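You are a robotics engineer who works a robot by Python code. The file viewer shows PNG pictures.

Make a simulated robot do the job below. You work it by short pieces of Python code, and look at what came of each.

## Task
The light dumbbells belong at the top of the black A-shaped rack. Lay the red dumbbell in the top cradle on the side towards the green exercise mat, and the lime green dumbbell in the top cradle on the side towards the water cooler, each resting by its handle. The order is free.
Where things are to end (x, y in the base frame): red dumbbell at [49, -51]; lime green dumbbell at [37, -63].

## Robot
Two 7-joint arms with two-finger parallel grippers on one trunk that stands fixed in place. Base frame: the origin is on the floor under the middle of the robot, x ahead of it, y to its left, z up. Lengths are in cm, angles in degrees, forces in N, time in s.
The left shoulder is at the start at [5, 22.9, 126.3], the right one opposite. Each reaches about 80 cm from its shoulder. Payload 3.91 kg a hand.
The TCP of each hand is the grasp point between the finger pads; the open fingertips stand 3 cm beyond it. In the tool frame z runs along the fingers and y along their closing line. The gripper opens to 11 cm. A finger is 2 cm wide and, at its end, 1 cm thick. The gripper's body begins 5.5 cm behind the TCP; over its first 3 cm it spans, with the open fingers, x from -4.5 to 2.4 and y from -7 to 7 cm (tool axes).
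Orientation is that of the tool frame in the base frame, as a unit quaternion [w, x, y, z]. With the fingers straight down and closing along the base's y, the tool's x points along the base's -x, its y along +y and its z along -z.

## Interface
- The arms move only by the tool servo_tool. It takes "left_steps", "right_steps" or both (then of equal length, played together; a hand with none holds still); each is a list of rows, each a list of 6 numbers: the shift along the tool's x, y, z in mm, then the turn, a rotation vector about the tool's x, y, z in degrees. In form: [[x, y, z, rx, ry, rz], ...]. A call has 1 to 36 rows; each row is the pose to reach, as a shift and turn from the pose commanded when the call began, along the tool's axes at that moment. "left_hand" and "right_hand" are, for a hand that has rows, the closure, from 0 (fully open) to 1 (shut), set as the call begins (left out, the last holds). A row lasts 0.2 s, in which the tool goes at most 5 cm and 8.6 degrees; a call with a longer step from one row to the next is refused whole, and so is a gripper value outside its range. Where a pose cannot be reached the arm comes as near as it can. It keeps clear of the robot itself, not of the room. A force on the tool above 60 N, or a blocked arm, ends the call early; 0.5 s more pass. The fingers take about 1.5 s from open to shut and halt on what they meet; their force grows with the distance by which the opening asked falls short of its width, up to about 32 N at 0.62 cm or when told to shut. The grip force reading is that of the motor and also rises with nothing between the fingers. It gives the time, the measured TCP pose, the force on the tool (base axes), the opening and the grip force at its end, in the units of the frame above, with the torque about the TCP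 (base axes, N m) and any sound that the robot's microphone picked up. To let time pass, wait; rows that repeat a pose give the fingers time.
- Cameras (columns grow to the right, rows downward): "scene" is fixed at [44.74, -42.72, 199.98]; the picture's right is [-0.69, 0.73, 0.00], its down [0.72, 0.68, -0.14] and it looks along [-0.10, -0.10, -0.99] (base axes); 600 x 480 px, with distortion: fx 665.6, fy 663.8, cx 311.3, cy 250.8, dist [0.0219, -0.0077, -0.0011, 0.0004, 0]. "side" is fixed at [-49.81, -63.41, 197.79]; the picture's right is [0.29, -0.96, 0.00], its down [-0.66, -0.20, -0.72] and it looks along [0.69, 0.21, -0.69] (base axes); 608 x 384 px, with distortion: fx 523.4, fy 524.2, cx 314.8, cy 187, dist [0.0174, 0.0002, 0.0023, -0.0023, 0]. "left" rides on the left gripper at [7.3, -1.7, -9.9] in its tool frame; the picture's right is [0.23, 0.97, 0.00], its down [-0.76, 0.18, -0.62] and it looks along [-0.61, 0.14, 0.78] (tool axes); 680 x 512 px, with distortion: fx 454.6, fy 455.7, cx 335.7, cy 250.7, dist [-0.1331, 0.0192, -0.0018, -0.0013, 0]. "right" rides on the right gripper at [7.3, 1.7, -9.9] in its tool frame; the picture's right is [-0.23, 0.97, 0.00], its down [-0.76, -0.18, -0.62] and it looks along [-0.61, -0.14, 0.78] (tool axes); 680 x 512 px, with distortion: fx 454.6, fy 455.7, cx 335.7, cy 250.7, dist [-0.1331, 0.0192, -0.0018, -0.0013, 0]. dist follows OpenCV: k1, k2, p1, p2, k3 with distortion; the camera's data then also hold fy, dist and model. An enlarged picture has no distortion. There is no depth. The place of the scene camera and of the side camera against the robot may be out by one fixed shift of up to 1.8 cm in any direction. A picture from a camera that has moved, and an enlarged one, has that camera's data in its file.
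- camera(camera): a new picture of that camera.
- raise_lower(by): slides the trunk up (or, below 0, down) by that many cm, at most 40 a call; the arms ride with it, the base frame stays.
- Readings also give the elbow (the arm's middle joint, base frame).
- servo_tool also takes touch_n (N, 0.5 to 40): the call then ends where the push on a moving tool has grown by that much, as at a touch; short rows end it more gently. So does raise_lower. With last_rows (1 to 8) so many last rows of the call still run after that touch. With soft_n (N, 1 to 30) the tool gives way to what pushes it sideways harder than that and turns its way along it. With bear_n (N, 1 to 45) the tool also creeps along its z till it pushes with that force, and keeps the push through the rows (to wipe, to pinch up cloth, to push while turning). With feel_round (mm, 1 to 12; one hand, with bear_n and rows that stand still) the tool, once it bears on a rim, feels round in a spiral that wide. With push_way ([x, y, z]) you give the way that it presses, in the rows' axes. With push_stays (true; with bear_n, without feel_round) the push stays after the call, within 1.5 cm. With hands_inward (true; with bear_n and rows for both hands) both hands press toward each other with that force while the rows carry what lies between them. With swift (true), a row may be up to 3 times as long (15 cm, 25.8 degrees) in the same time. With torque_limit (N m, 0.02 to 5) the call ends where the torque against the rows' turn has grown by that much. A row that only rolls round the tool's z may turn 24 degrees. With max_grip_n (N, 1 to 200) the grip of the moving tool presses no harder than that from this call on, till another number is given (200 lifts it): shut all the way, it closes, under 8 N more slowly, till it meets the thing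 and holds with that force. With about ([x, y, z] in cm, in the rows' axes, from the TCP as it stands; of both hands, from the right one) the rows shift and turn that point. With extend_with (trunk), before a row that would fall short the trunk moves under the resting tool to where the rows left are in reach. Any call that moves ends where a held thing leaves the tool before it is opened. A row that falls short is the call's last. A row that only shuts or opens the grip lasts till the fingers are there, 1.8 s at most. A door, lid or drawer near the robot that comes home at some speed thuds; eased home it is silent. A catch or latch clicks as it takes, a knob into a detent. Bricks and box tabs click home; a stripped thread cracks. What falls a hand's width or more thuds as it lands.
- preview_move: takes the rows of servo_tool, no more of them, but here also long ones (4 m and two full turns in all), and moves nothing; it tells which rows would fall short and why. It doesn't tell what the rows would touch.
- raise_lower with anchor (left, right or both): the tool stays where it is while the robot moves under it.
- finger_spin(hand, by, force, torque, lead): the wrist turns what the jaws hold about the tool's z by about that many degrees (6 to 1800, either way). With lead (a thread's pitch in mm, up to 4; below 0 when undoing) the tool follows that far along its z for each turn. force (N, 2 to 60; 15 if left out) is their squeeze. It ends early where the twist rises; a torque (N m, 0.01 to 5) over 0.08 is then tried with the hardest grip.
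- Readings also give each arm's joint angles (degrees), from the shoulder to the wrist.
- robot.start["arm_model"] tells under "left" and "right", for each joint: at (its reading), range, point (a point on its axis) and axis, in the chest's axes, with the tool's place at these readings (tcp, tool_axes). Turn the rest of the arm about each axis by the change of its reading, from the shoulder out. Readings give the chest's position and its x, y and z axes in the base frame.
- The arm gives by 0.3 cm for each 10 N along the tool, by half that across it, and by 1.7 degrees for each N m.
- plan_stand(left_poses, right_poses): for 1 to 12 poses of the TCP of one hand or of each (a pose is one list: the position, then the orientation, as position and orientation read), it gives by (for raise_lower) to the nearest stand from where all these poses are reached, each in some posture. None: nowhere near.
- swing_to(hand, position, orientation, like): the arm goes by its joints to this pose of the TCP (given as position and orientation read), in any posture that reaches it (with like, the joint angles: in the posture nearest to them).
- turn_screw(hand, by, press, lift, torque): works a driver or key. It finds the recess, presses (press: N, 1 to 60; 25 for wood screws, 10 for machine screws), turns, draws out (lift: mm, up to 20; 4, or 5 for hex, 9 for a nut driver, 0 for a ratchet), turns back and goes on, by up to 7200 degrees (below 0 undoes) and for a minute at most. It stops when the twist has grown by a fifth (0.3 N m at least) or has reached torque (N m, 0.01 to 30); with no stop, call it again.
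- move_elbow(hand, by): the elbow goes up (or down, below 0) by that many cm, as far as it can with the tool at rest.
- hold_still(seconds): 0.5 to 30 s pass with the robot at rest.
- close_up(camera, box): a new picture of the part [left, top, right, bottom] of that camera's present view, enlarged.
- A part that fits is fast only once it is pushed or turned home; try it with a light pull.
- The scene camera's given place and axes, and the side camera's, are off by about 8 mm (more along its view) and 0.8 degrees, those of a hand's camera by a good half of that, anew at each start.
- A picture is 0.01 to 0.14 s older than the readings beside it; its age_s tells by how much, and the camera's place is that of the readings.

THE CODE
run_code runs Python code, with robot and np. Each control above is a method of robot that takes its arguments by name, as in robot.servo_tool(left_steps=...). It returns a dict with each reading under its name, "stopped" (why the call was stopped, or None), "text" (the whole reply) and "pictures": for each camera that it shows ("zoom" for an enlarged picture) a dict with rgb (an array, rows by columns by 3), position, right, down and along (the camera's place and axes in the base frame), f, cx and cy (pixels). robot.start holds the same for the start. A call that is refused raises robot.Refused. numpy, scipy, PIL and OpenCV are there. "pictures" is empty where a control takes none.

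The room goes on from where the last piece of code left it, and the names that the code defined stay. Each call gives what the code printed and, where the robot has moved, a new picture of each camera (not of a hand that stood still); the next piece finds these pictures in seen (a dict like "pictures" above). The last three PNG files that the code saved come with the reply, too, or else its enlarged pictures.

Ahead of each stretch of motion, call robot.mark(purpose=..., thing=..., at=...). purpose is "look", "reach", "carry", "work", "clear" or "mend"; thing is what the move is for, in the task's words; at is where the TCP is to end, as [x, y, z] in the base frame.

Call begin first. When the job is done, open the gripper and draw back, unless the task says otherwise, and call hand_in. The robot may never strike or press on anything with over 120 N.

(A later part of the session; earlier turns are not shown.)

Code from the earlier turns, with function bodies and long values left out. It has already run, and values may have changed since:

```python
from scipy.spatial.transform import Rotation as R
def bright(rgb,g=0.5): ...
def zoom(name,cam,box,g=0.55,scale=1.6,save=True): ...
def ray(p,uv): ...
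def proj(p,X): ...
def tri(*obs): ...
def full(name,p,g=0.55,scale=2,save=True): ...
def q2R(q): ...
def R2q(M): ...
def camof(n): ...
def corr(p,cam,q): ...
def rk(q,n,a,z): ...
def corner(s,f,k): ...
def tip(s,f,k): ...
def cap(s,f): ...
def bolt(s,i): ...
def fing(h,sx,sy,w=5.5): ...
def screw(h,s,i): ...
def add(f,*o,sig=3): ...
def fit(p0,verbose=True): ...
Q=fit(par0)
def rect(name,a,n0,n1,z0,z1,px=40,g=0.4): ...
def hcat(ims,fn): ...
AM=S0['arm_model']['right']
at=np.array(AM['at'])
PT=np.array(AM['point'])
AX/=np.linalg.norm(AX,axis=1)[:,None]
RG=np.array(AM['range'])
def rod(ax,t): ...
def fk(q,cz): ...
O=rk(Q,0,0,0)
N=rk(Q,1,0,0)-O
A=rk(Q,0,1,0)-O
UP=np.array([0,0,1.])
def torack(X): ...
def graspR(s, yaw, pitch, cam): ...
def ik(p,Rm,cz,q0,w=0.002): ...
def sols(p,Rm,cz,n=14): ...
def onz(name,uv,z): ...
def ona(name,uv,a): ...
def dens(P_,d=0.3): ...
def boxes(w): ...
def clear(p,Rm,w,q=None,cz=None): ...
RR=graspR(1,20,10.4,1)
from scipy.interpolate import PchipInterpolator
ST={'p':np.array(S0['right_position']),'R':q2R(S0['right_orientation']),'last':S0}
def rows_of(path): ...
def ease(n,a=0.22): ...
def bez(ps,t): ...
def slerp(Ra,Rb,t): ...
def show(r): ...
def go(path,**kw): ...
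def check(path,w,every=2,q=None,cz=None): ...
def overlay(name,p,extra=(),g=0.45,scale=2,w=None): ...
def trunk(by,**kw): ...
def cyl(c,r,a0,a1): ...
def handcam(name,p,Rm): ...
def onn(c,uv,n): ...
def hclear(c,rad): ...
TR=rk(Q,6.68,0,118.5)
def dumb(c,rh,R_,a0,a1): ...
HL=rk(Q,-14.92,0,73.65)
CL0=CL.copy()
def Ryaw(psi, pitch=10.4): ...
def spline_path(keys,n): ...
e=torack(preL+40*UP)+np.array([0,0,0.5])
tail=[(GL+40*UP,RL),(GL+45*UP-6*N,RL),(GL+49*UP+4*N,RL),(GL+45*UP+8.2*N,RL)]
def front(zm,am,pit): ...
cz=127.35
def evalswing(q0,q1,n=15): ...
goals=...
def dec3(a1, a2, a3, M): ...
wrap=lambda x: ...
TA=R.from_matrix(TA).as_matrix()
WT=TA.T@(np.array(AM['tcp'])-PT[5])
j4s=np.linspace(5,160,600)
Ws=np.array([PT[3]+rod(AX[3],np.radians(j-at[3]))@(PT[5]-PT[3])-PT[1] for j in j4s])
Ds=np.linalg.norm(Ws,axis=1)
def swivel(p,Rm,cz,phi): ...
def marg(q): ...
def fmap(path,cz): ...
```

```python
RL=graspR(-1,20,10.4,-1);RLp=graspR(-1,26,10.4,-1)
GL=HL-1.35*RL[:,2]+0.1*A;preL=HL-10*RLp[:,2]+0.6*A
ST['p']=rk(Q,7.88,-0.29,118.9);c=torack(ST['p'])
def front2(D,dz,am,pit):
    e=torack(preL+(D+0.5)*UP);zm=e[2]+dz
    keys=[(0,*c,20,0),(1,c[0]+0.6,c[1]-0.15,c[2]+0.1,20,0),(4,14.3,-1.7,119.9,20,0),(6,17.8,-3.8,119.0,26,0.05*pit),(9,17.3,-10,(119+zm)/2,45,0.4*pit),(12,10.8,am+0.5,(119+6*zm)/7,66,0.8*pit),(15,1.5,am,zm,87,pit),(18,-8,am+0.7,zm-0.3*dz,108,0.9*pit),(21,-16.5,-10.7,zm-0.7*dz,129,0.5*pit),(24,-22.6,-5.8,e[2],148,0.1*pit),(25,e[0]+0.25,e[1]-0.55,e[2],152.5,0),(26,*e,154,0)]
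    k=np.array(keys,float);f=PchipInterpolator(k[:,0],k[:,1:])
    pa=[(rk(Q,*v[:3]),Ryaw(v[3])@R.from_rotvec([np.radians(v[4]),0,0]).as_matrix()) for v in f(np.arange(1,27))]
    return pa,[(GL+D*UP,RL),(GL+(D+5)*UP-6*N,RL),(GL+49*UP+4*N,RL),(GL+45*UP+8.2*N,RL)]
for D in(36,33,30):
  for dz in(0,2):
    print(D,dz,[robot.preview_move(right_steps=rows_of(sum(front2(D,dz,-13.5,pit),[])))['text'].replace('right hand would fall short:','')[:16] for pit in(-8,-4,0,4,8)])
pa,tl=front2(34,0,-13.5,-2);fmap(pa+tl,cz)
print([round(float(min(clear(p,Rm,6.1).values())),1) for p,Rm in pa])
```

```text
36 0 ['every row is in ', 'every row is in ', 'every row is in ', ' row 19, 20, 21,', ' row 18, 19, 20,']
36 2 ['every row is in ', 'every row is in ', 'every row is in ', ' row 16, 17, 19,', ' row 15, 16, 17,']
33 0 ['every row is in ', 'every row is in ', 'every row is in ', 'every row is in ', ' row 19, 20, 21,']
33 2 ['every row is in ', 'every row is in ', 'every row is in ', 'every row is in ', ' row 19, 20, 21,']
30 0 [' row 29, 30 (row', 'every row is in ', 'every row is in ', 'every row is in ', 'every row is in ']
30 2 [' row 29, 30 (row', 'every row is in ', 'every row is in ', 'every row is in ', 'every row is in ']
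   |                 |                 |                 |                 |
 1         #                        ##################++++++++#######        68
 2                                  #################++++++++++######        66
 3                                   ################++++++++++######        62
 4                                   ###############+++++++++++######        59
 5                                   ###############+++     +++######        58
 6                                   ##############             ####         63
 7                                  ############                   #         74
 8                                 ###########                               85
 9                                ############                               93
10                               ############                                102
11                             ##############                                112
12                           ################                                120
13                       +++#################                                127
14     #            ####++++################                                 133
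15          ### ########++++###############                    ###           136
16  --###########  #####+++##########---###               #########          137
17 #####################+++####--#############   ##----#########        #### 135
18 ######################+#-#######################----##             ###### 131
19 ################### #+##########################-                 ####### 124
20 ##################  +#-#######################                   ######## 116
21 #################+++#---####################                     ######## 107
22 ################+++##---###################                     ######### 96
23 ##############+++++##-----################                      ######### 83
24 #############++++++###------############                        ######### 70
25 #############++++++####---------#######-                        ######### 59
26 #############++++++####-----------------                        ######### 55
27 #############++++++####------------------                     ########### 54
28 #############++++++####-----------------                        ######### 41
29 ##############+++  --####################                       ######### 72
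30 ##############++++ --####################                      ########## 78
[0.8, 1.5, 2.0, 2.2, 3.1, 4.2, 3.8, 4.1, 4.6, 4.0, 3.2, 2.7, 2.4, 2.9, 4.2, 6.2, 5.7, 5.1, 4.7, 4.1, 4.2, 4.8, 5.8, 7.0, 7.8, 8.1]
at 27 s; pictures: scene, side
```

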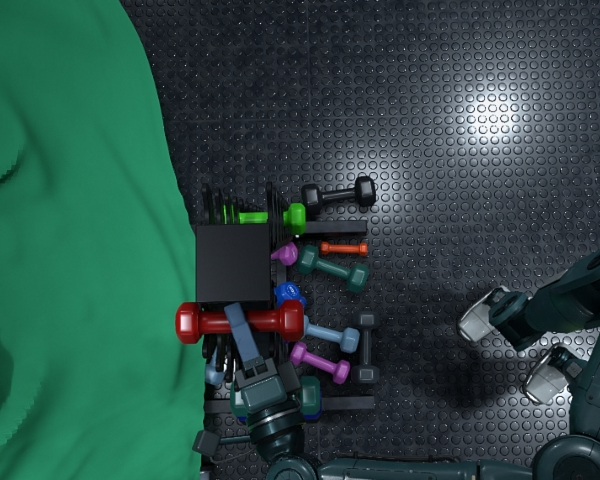

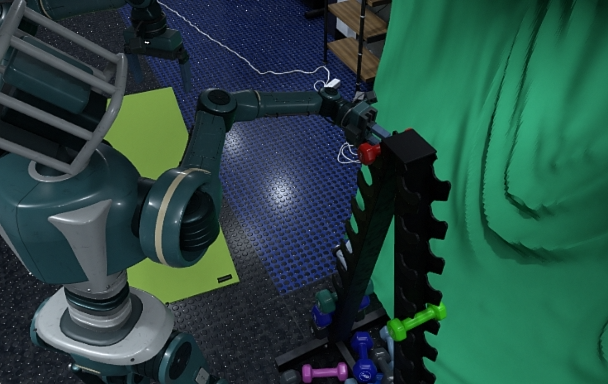

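```python
robot.mark(purpose='clear',thing='red dumbbell',at=[float(v) for v in ST['p']])
r=go([(ST['p'],ST['R'])],right_hand=0.45)
for am in(-14,-14.5):
  for D in(32,31):
    pa,tl=front2(D,0,am,-1)
    print(am,D,robot.preview_move(right_steps=rows_of(pa+tl))['text'][:60],robot.preview_move(right_steps=rows_of(pa))['text'][:60])
    print([round(float(min(clear(p,Rm,6.1).values())),1) for p,Rm in pa])
```

```text
t 28.5 stopped None | rack [  7.86  -0.29 118.91] err [-0.01 -0.01  0.01] rot err [-0.13 -0.13  0.22]
 F [-0.2, 0.1, -0.1] T [-0.01, -0.01, 0.0] w 6.07 gf 0.0 q [94.9, -19.7, 109.1, 68.8, -6.4, 66.2, 15.4] elbow [ 24.62 -35.96 129.44] chest [0.12, -0.08, 127.34]
["right joints allow a turn about the tool's z of: [180.0, -200.0]"]
-14 32 every row is in reach every row is in reach
[0.8, 1.5, 2.0, 2.2, 3.2, 4.2, 3.7, 4.0, 4.7, 4.4, 4.1, 3.9, 3.9, 4.5, 5.8, 7.3, 6.4, 5.8, 5.3, 4.3, 4.2, 4.8, 5.8, 6.8, 7.5, 7.8]
-14 31 every row is in reach every row is in reach
[0.8, 1.5, 2.0, 2.2, 3.2, 4.2, 3.6, 3.9, 4.5, 4.7, 4.4, 4.5, 4.6, 5.3, 6.5, 7.3, 6.3, 5.8, 5.2, 4.3, 4.2, 4.8, 5.5, 6.4, 7.2, 7.4]
-14.5 32 every row is in reach every row is in reach
[0.8, 1.5, 2.0, 2.2, 3.2, 4.2, 3.7, 3.9, 4.7, 4.5, 4.3, 4.3, 4.2, 4.9, 6.0, 7.6, 6.9, 6.3, 5.7, 4.5, 4.2, 4.8, 5.8, 6.8, 7.5, 7.8]
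-14.5 31 every row is in reach every row is in reach
[0.8, 1.5, 2.0, 2.2, 3.2, 4.2, 3.6, 3.9, 4.5, 4.7, 4.7, 4.8, 4.9, 5.6, 6.7, 7.8, 6.8, 6.3, 5.6, 4.5, 4.2, 4.7, 5.5, 6.4, 7.2, 7.4]
at 28 s; pictures: scene, right, side
```

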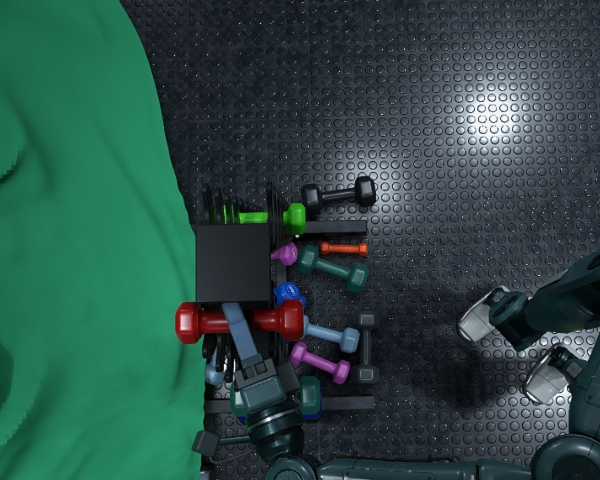

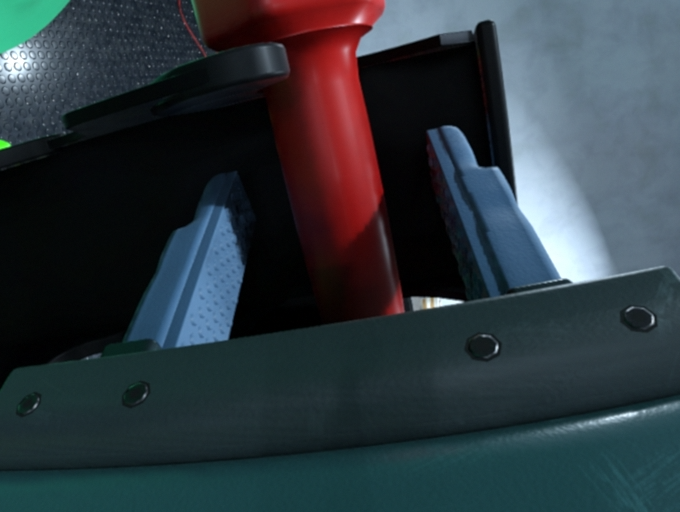

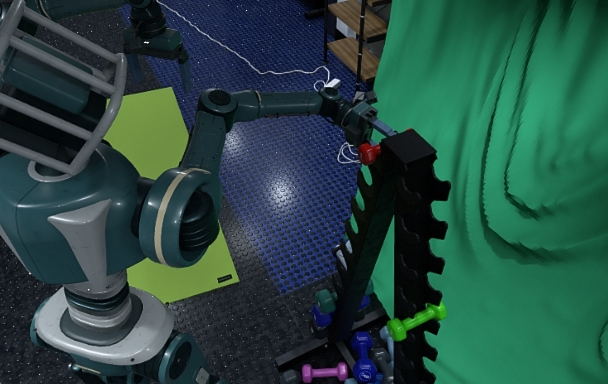

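```python
D=32
pa,tl=front2(D,0,-14.3,-1)
robot.mark(purpose='reach',thing='lime green dumbbell',at=[float(v) for v in GL])
r=go(pa)
```

```text
t 36.0 stopped None | rack [-23.75  -3.61 107.83] err [ 0.13 -0.12  0.06] rot err [-0.39  0.26 -0.07]
 F [-0.1, -1.2, -0.2] T [0.0, 0.06, -0.01] w 6.07 gf 0.0 q [-38.1, 54.3, 63.0, 50.9, 138.6, -85.0, -7.5] elbow [-27.94 -38.87 113.79] chest [0.13, -0.09, 127.38]
["right joints allow a turn about the tool's z of: [190.0, -170.0]"]
at 36 s; pictures: scene, right, side
```

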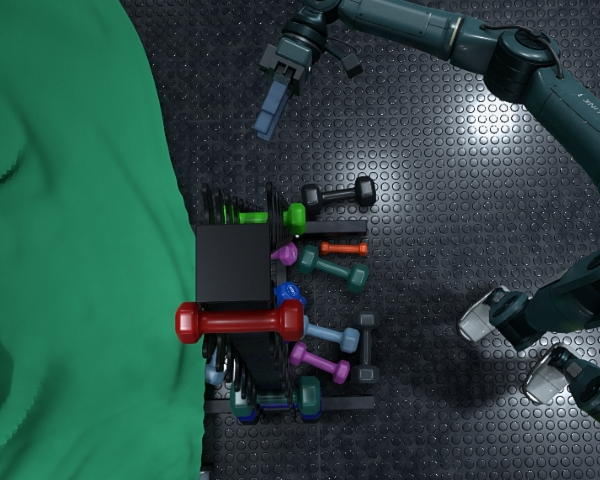

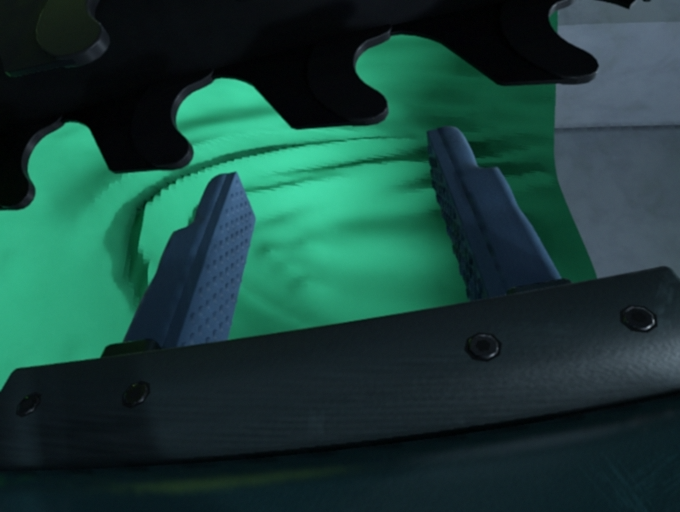

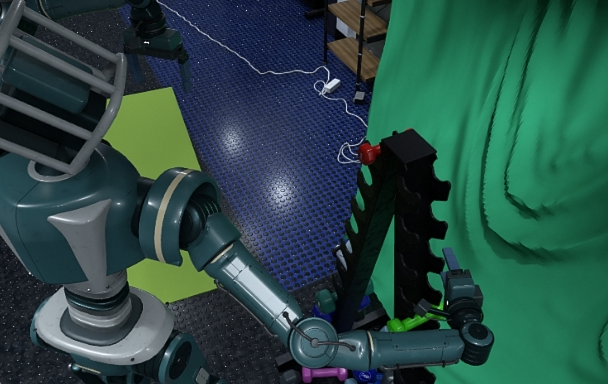

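```python
cs=[round(float(min(clear(ST['p']-d*UP,ST['R'],6).values())),1) for d in np.linspace(0,D,9)];print(cs)
assert min(cs)>1.5
r=trunk(-D)
p=robot.camera(camera='right')['pictures']['right'];overlay('r4',p,[cyl(HL,1.48,-3,3)])
p=zoom('s_6','scene',[200,140,337,250],save=False);overlay('s_6',p,[cyl(HL,1.48,-3,3)])
```

```text
[7.8, 6.8, 6.1, 5.6, 4.7, 4.0, 3.4, 2.6, 1.9]
t 40.2 stopped None | rack [-23.8   -3.56  75.95] err [ 0.13 -0.19  0.18] rot err [-0.29  0.09 -0.22]
 F [0.8, -1.2, 0.2] T [0.03, -0.03, 0.0] w 6.07 gf 0.2 q [-39.5, 54.6, 62.7, 51.3, 140.1, -84.2, -7.8] elbow [-28.46 -39.35  81.86] chest [-0.01, 0.09, 95.39]
s_6 (479, 600, 3) {'position': array([ 44.74, -42.72, 199.98]), 'right': array([-0.69,  0.73,  0.  ]), 'down': array([ 0.72,  0.68, -0.14]), 'along': array([-0.1 , -0.1 , -0.99]), 'f': 2891.8, 'cx': 485.8, 'cy': 481.9, 'age_s': 0.092, 'scale': 1.6}
at 40 s; pictures: scene, right, left, side, r4.png, s_6.png
```

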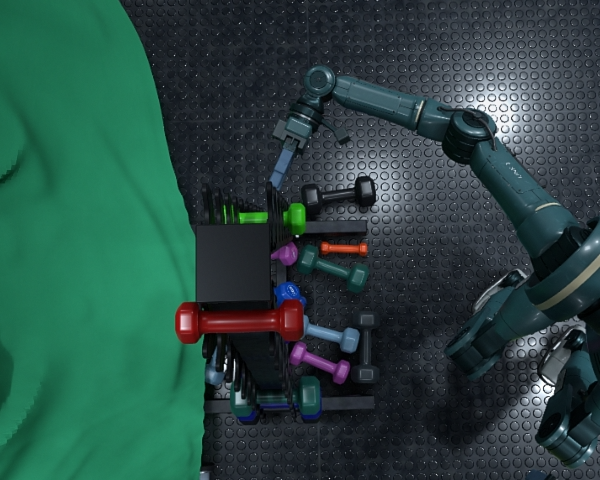

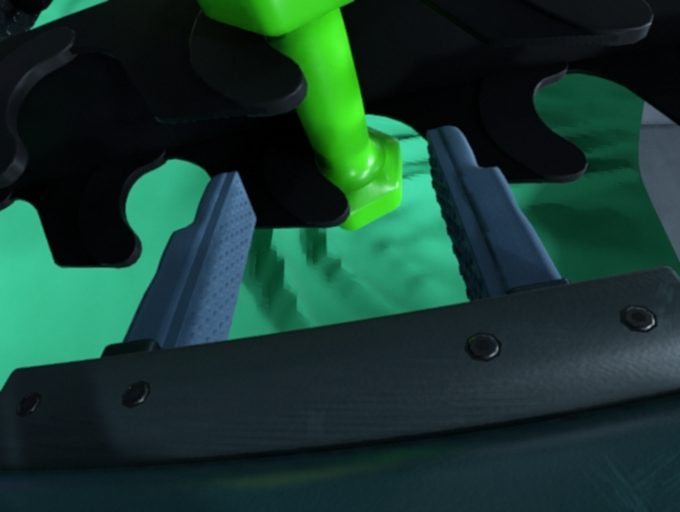

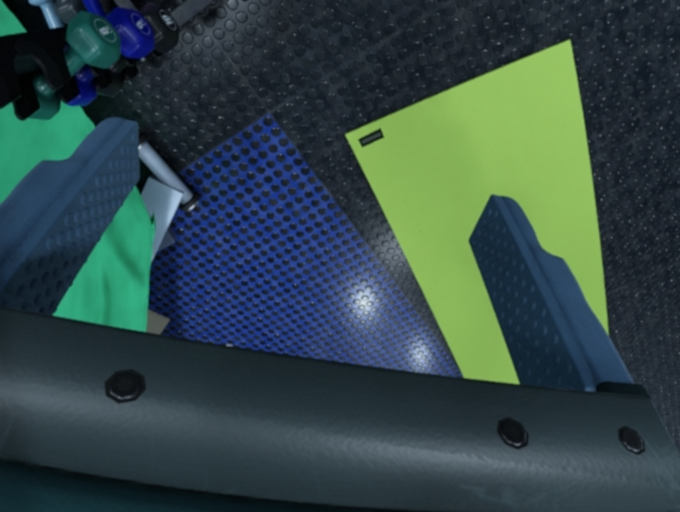

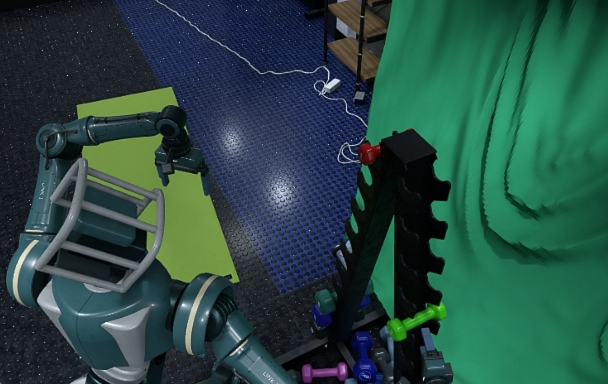

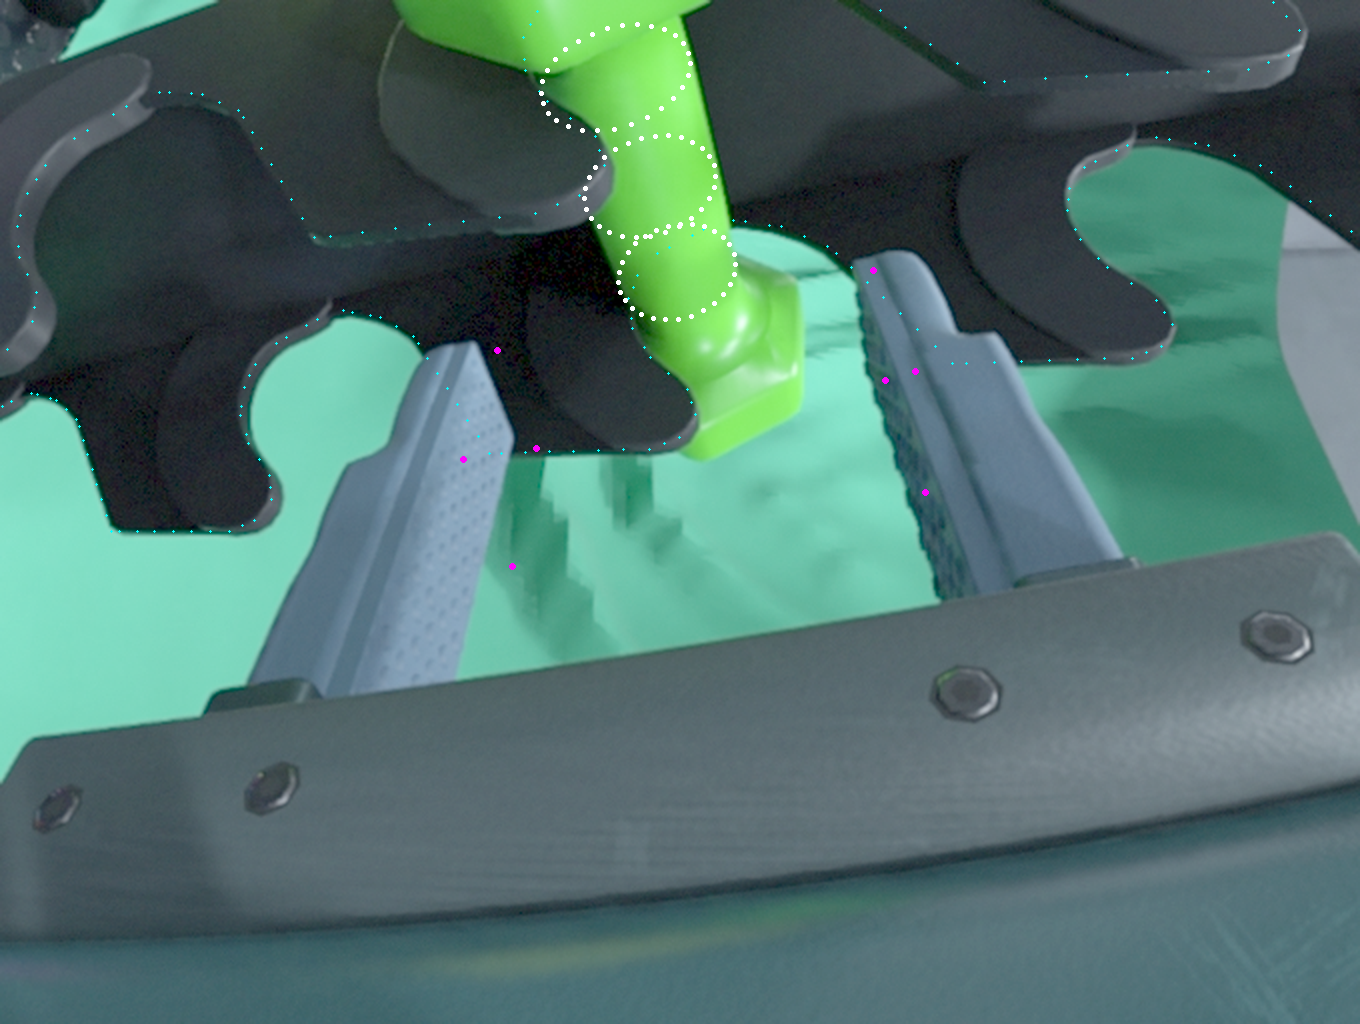

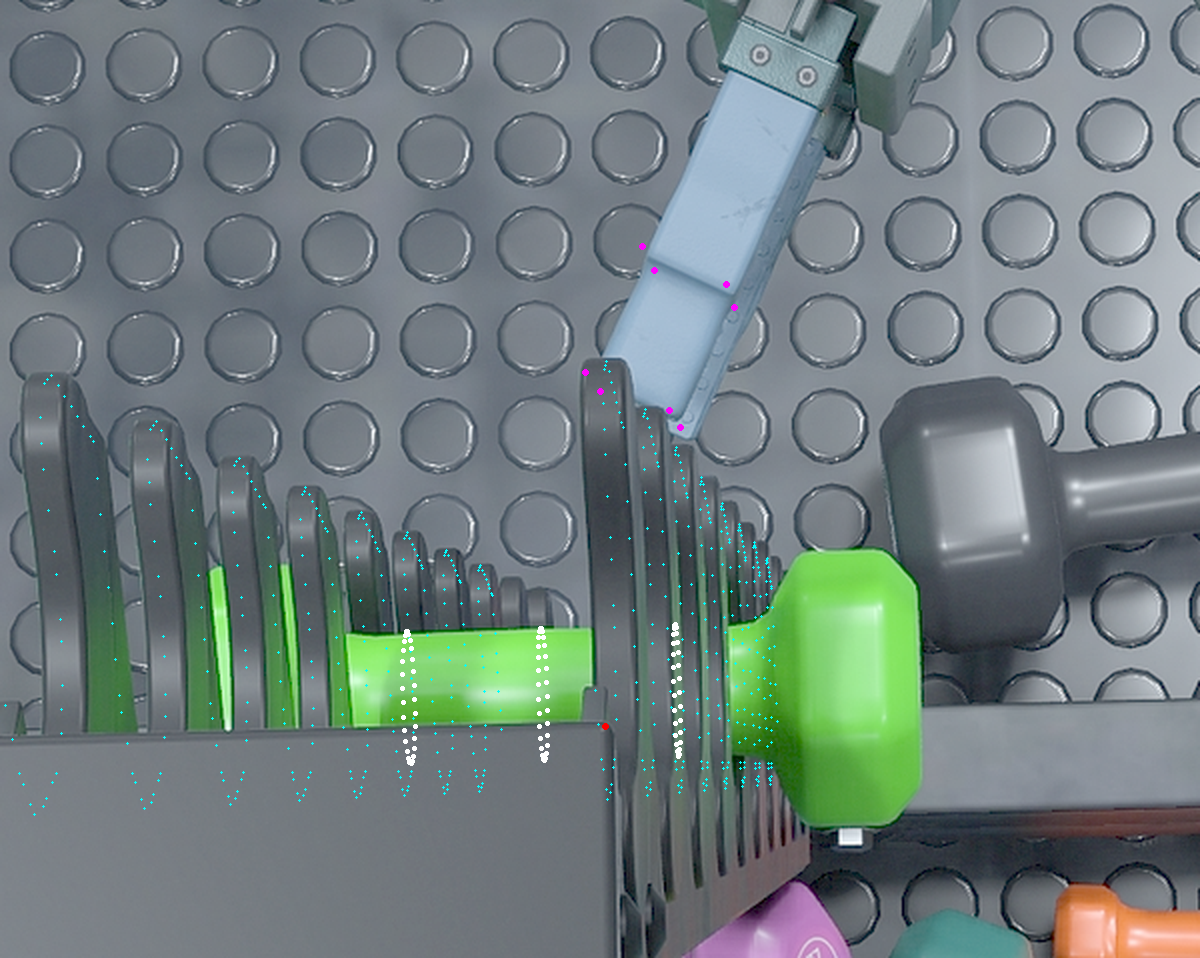

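```python
L=ST['last']
for nm,c_ in(('cmd',handcam('r4',ST['p'],ST['R'])),('meas',handcam('r4',np.array(L['right_position']),q2R(L['right_orientation']))),('cam',corr('r4','right',Q))):
    def on_a(uv,a):
        o,d=ray(c_,uv);return torack(o+d*(a-(o-O)@A)/(d@A))
    print(nm,torack(c_['position']),[onn(c_,uv,-14.92) for uv in[(596,236),(724,192),(660,214)]],on_a((317,243),-4.08),on_a((112,530),4.08))
print(torack(corner(-1,-1,5)(Q)),torack(corner(-1,1,6)(Q)))
CL=np.vstack([CL0,dumb(TR,1.4,2.7,4.8,8)])
HL=rk(Q,-14.92,0,73.8);GL=HL-1.35*RL[:,2]+0.2*A
path=[(bez([ST['p'],GL-4.5*RL[:,2]+0.3*A,GL],t),slerp(ST['R'],RL,min(1,t*1.15))) for t in ease(9,0.35)]
check(path,6.1,1)
print(robot.preview_move(right_steps=rows_of(path+[(GL+5*UP-6*N,RL)]))['text'])
```

```text
cmd [-29.21 -14.64  78.48] [array([-14.92,   1.57,  72.1 ]), array([-14.92,   0.45,  75.38]), array([-14.92,   1.  ,  73.8 ])] [-19.46  -4.08  69.19] [-21.47   4.08  57.86]
meas [-29.29 -14.42  78.59] [array([-14.92,   1.81,  72.32]), array([-14.92,   0.69,  75.6 ]), array([-14.92,   1.23,  74.02])] [-19.71  -4.08  69.59] [-21.57   4.08  58.42]
cam [-29.17 -14.52  78.27] [array([-14.92,   1.51,  72.  ]), array([-14.92,   0.42,  75.24]), array([-14.92,   0.95,  73.68])] [-19.44  -4.08  69.1 ] [-21.33   4.08  57.8 ]
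[-19.34  -4.08  68.94] [-21.39   4.08  57.72]
0 [-23.57  -3.66  75.72] f- 1.8 [-40.  54.  62.  52. 140. -84.  -8.] 0.0
1 [-23.01  -3.3   75.56] f- 1.4 [-38.  55.  61.  51. 140. -84.  -8.] 0.0
2 [-22.04  -2.73  75.31] f- 1.3 [-37.  56.  59.  51. 140. -84.  -8.] 0.0
3 [-20.79  -2.07  75.  ] f- 1.3 [-34.  57.  56.  50. 140. -83.  -8.] 0.0
4 [-19.49  -1.47  74.7 ] f- 1.3 [-32.  58.  53.  50. 140. -83.  -9.] 0.0
5 [-18.15  -0.93  74.41] f- 1.4 [-29.  58.  50.  49. 140. -83.  -9.] 0.0
6 [-17.06  -0.54  74.2 ] f- 1.4 [-27.  59.  48.  49. 140. -82.  -9.] 0.0
7 [-16.39  -0.33  74.07] b- 0.9 [-27.  59.  47.  50. 140. -81.  -8.] 0.0
8 [-16.17  -0.26  74.03] f+ 0.7 [-27.  59.  47.  51. 140. -81.  -8.] 0.0
every row is in reach
at 40 s; pictures: scene, side
```

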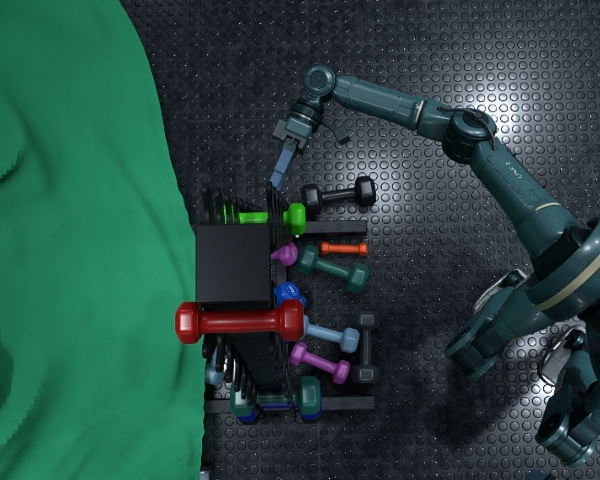

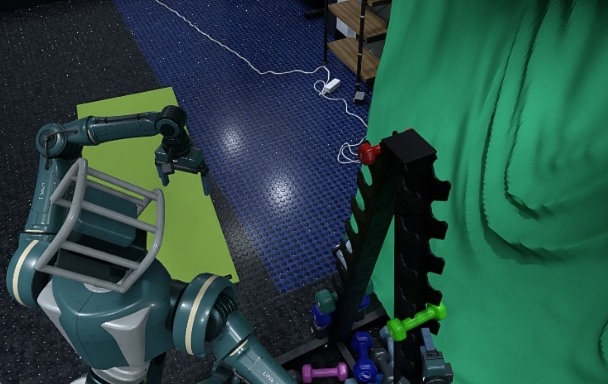

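```python
robot.mark(purpose='reach',thing='lime green dumbbell',at=[float(v) for v in GL])
r=go(path)
p=zoom('s_7','scene',[200,140,337,250],save=False);overlay('s_7',p,[cyl(HL,1.48,-3,3)])
p=zoom('d_7','side',[355,285,485,367],scale=2)
```

```text
t 42.3 stopped None | rack [-16.16  -0.    73.95] err [ 0.18 -0.18 -0.08] rot err [-0.16  0.09 -0.08]
 F [0.3, 0.1, -1.1] T [0.02, 0.0, 0.0] w 6.07 gf 0.1 q [-26.1, 59.2, 45.6, 49.7, 140.4, -81.1, -8.8] elbow [-25.78 -35.06  81.52] chest [-0.02, 0.09, 95.42]
["right joints allow a turn about the tool's z of: [190.0, -170.0]"]
s_7 (479, 600, 3) {'position': array([ 44.74, -42.72, 199.98]), 'right': array([-0.69,  0.73,  0.  ]), 'down': array([ 0.72,  0.68, -0.14]), 'along': array([-0.1 , -0.1 , -0.99]), 'f': 2891.8, 'cx': 485.8, 'cy': 481.9, 'age_s': 0.076, 'scale': 1.6}
d_7 (384, 608, 3) {'position': array([-49.81, -63.41, 197.79]), 'right': array([ 0.29, -0.96,  0.  ]), 'down': array([-0.66, -0.2 , -0.72]), 'along': array([ 0.69,  0.21, -0.69]), 'f': 2450.7, 'cx': -188.3, 'cy': -455.3, 'age_s': 0.06, 'scale': 2}
at 42 s; pictures: scene, right, side, s_7.png, d_7.png
```

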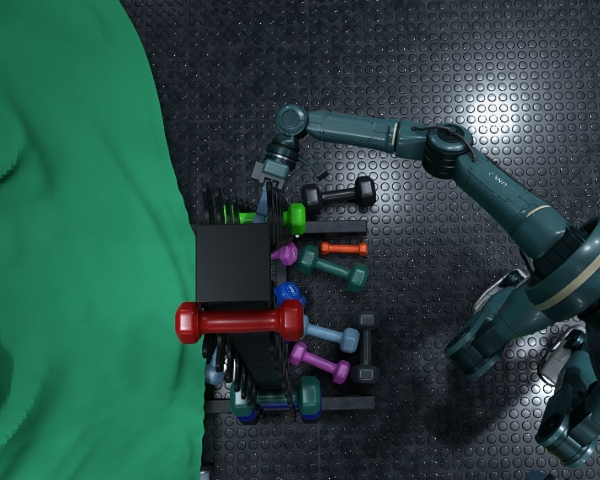

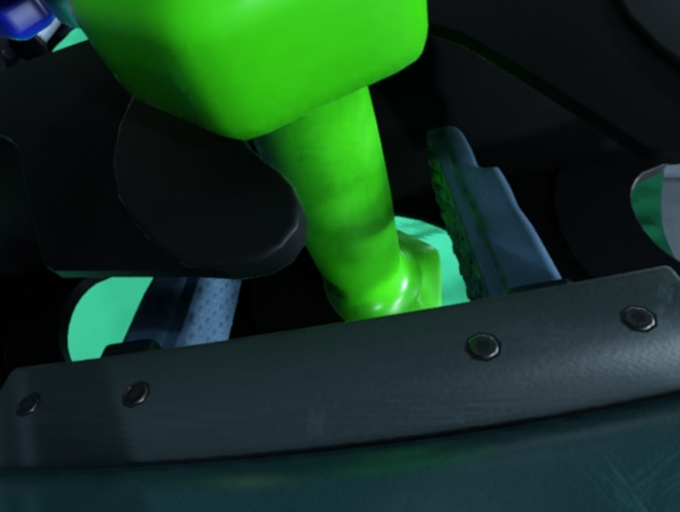

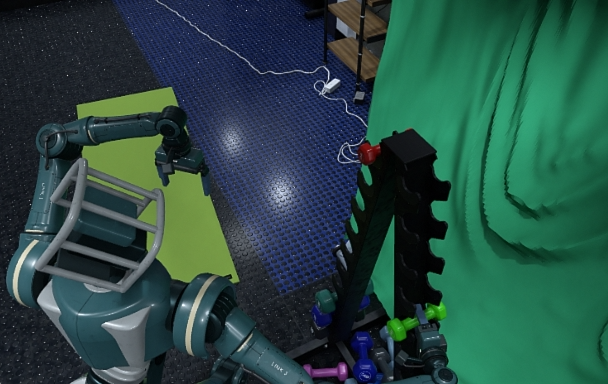

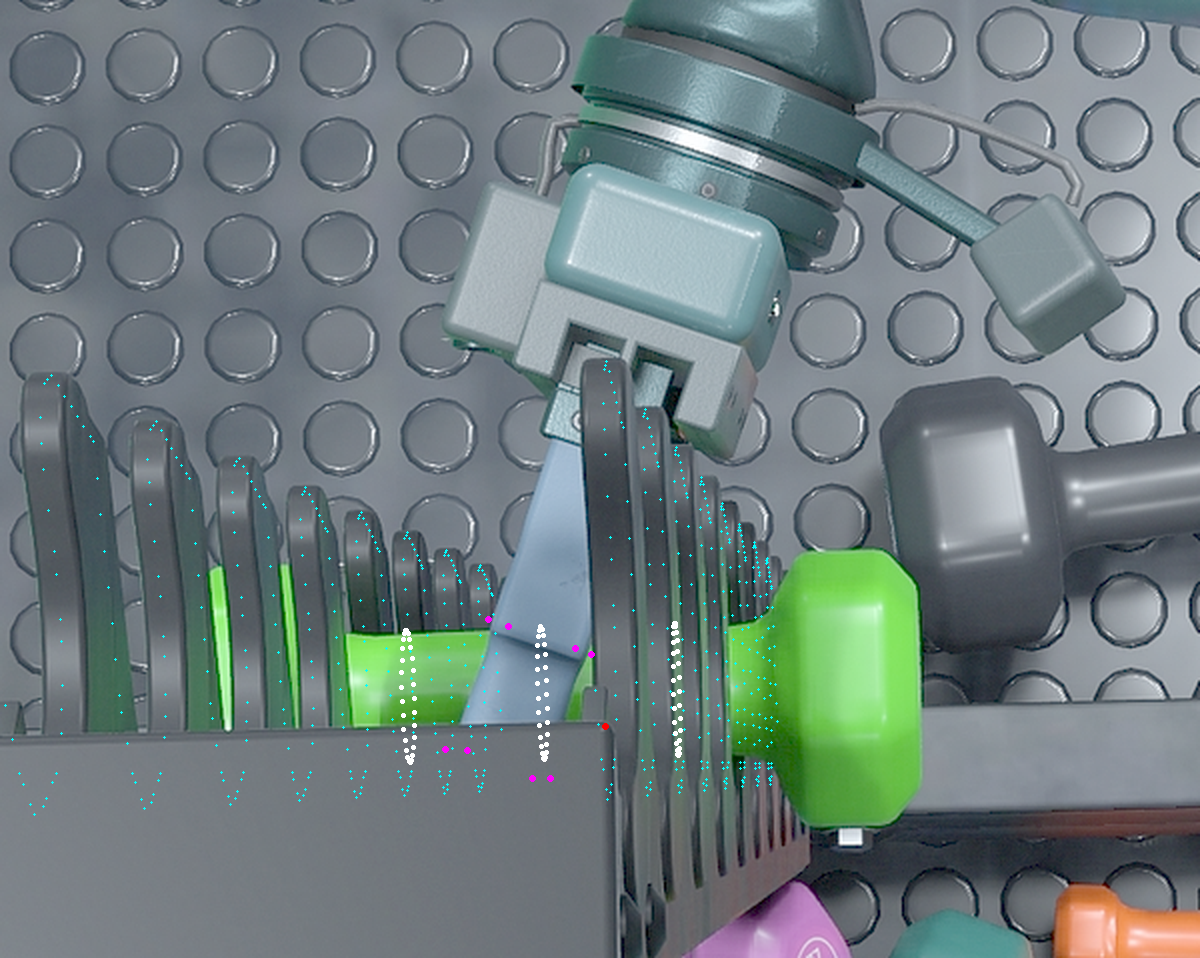

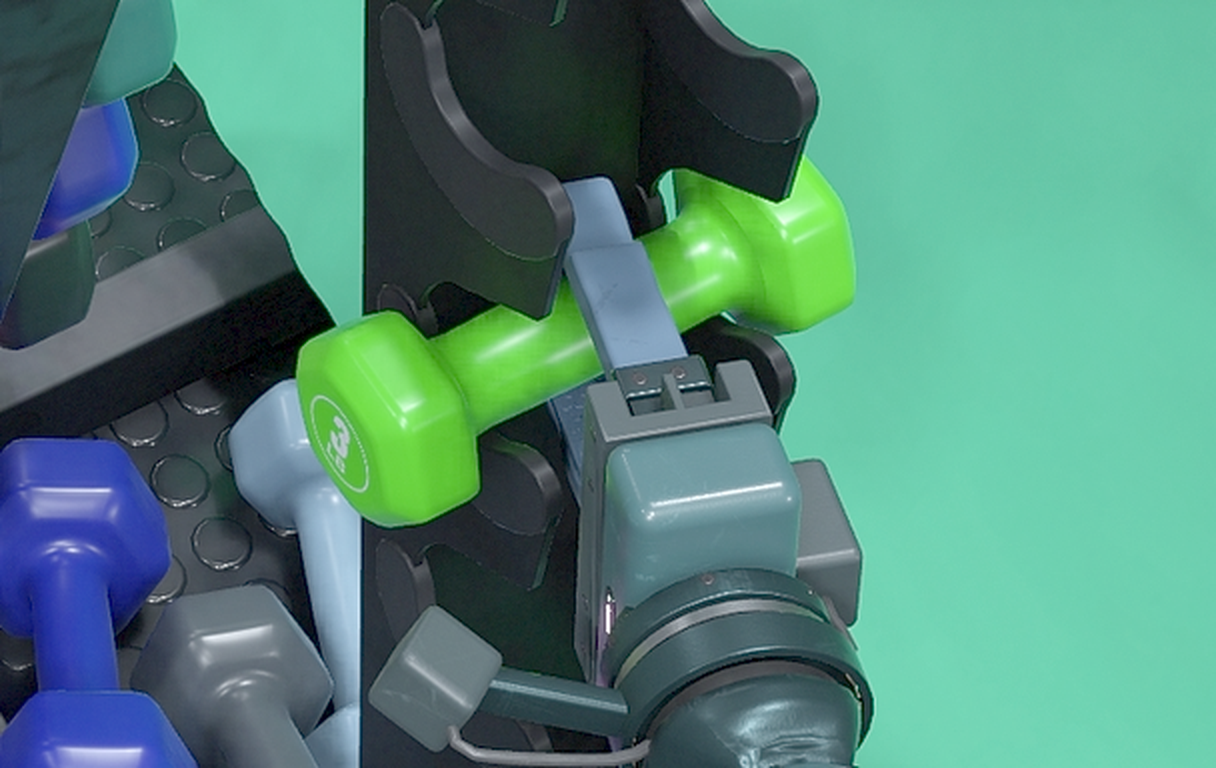

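```python
HinL=RL.T@(HL-GL)
TL=rk(Q,-6.72,0,118.7)
offsL=[bez([(0,0),(0,1.9),(2,4.05),(6.2,5.1)],t) for t in ease(9,0.35)]
path=[(GL-o[0]*N+o[1]*UP,RL) for o in offsL]
print([round(float(hclear(HL-o[0]*N+(o[1]-0.3)*UP,1.5)),1) for o in offsL])
r=go([(ST['p'],ST['R'])],right_hand=1.0)
if 2.4<r['right_grip_width']<3.2 and r['right_finger_force']>25 and np.linalg.norm(r['right_contact_force'])<16:
    robot.mark(purpose='carry',thing='lime green dumbbell',at=[float(v) for v in TL-RL@HinL])
    r=go(path)
p=zoom('s_8','scene',[200,140,337,250],save=False);overlay('s_8',p,[cyl(ST['p']+ST['R']@HinL,1.48,-3,3)])
```

```text
[-0.0, 0.4, 0.9, 1.1, 1.0, 1.3, 1.8, 2.4, 2.7]
t 43.3 stopped None | rack [-16.15  -0.16  74.21] err [ 0.08 -0.06  0.18] rot err [-0.32  0.12 -0.18]
 F [-1.0, 1.2, 3.2] T [0.01, -0.01, 0.0] w 2.84 gf 31.8 q [-26.1, 59.2, 45.7, 49.8, 140.4, -81.0, -8.7] elbow [-25.78 -35.06  81.52] chest [-0.02, 0.11, 95.42]
["right joints allow a turn about the tool's z of: [190.0, -170.0]"]
t 45.7 stopped None | rack [-22.38  -0.11  78.87] err [ 0.1  -0.12 -0.26] rot err [ 0.17  0.21 -0.02]
 F [0.0, -0.6, -13.0] T [-0.12, 0.15, 0.02] w 2.83 gf 31.9 q [-27.1, 66.0, 55.4, 36.3, 136.8, -93.6, -7.2] elbow [-26.35 -33.21  84.88] chest [-0.01, -0.08, 95.4]
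["right joints allow a turn about the tool's z of: [180.0, -170.0]"]
s_8 (479, 600, 3) {'position': array([ 44.74, -42.72, 199.98]), 'right': array([-0.69,  0.73,  0.  ]), 'down': array([ 0.72,  0.68, -0.14]), 'along': array([-0.1 , -0.1 , -0.99]), 'f': 2891.8, 'cx': 485.8, 'cy': 481.9, 'age_s': 0.072, 'scale': 1.6}
at 46 s; pictures: scene, right, side, s_8.png
```

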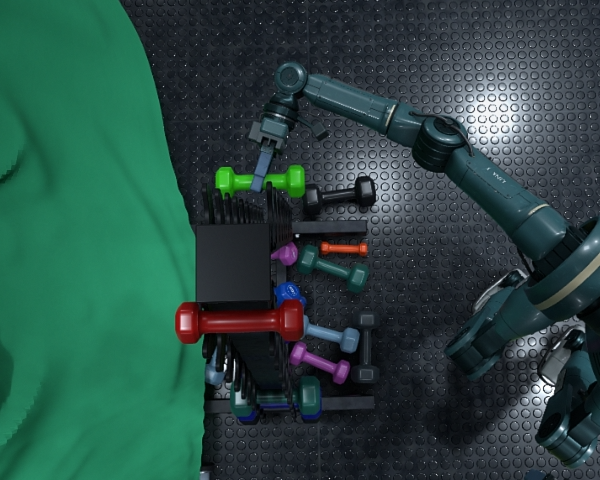

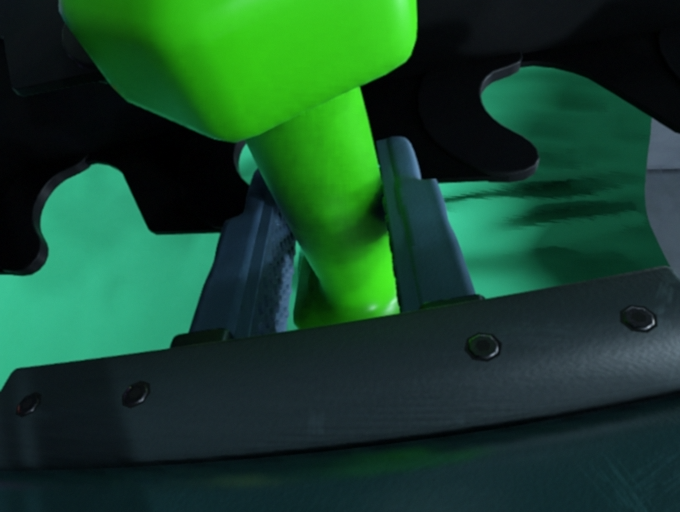

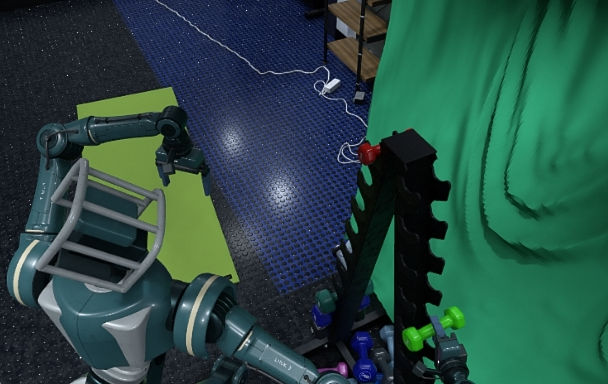

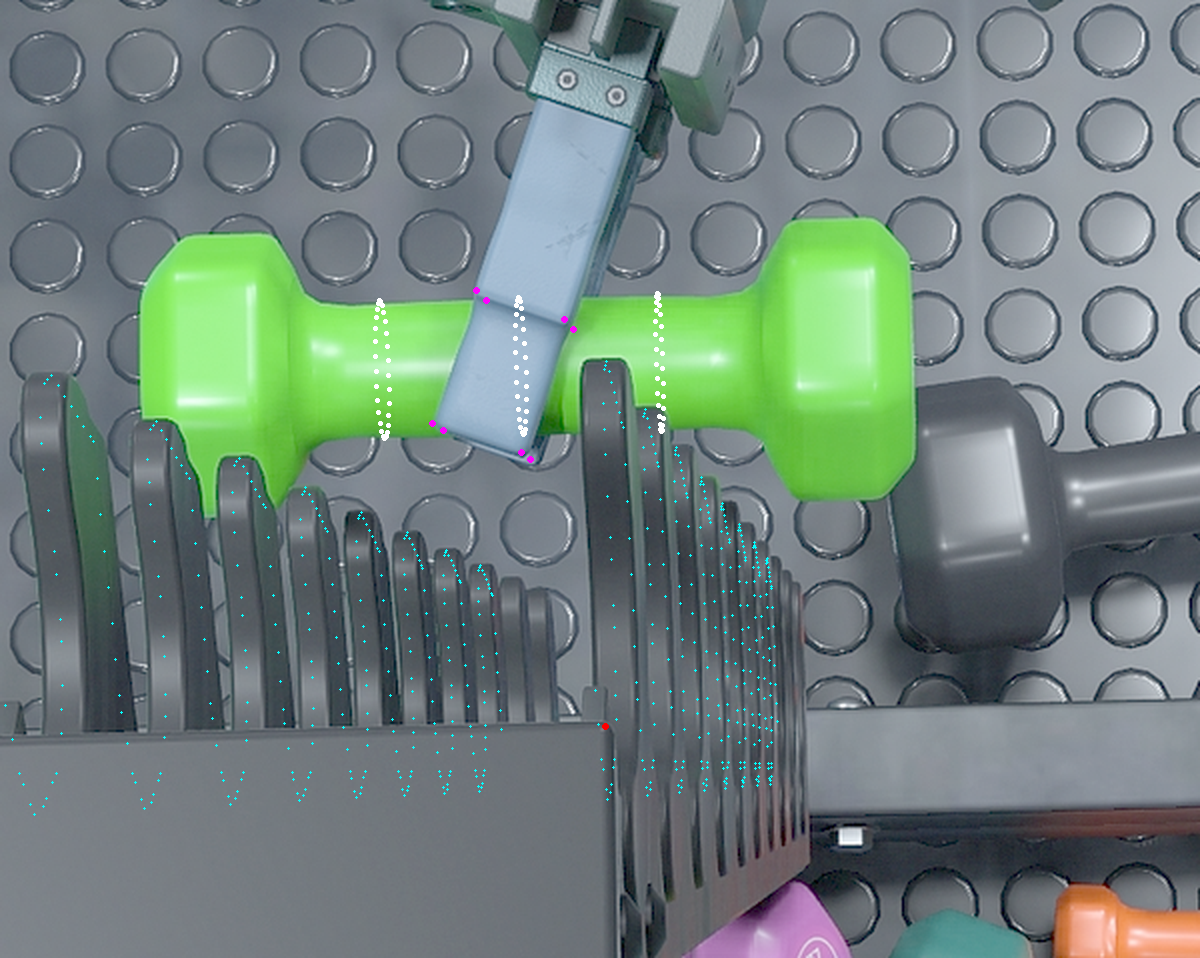

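```python
r=trunk(32)
H0=ST['p']+ST['R']@HinL;print(torack(H0))
p=zoom('s_9','scene',[170,105,330,233],save=False);overlay('s_9',p,[cyl(H0-0.3*UP,1.48,-8.4,8.4)])
hs=[bez([H0,TL-10*N+4.5*UP,TL-0.9*N+6.2*UP,TL-0.05*N+1.0*UP],t) for t in ease(14,0.35)]
path=[(h-RL@HinL,RL) for h in hs]
print([round(float(hclear(h-0.3*UP,1.5)),1) for h in hs]);check([(p-0.3*UP,Rm) for p,Rm in path],2.9,1)
print(robot.preview_move(right_steps=rows_of(path))['text'])
```

```text
t 50.1 stopped None | rack [-22.37  -0.01 110.78] err [ 0.17 -0.18 -0.35] rot err [-0.14  0.15  0.1 ]
 F [0.1, 0.2, -12.5] T [-0.11, 0.11, -0.01] w 2.83 gf 31.7 q [-26.8, 66.1, 54.7, 35.8, 137.2, -93.6, -7.5] elbow [-26.1  -33.05 116.96] chest [0.02, -0.23, 127.31]
[-21.12   0.   110.9 ]
s_9 (479, 600, 3) {'position': array([ 44.74, -42.72, 199.98]), 'right': array([-0.69,  0.73,  0.  ]), 'down': array([ 0.72,  0.68, -0.14]), 'along': array([-0.1 , -0.1 , -0.99]), 'f': 2486.3, 'cx': 528.6, 'cy': 545.2, 'age_s': 0.076, 'scale': 1.6}
[7.4, 7.5, 7.1, 5.8, 4.0, 2.6, 1.9, 1.6, 1.7, 1.2, 0.9, 1.0, 0.8, 0.7]
0 [-22.22  -0.26 111.24] f- 7.4 [-28.  65.  56.  38. 137. -93.  -6.] 0.0
1 [-21.75  -0.26 112.42] f- 7.3 [-30.  65.  59.  42. 137. -91.  -4.] 0.0
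2 [-20.91  -0.26 114.23] f+ 7.1 [-33.  64.  63.  47. 136. -89.  -0.] 0.0
3 [-19.62  -0.26 116.45] f+ 6.0 [-35.  64.  66.  53. 135. -87.   5.] 0.0
4 [-17.85  -0.26 118.75] f+ 4.8 [-36.  63.  69.  59. 135. -84.   9.] 0.0
5 [-15.84  -0.26 120.6 ] f- 3.3 [-37.  63.  70.  64. 134. -81.  14.] 0.0
6 [-13.86  -0.26 121.79] f- 2.2 [-37.  63.  70.  69. 134. -78.  17.] 0.0
7 [-12.01  -0.26 122.34] f- 2.0 [-37.  63.  69.  72. 133. -74.  19.] 0.0
8 [-10.39  -0.26 122.29] f- 2.2 [-37.  63.  67.  75. 133. -72.  20.] 0.0
9 [ -9.2   -0.26 121.74] f+ 1.0 [-36.  63.  65.  77. 134. -69.  20.] 0.0
10 [ -8.51  -0.26 120.99] f+ 0.5 [-36.  62.  64.  78. 134. -68.  19.] 0.0
11 [ -8.18  -0.26 120.29] b- 0.9 [-36.  62.  62.  78. 134. -67.  19.] 0.0
12 [ -8.05  -0.26 119.8 ] b- 0.8 [-35.  61.  62.  78. 134. -67.  18.] 0.0
13 [ -8.02  -0.26 119.63] b- 0.7 [-35.  61.  61.  78. 134. -67.  18.] 0.0
every row is in reach
at 50 s; pictures: scene, right, left, side, s_9.png
```

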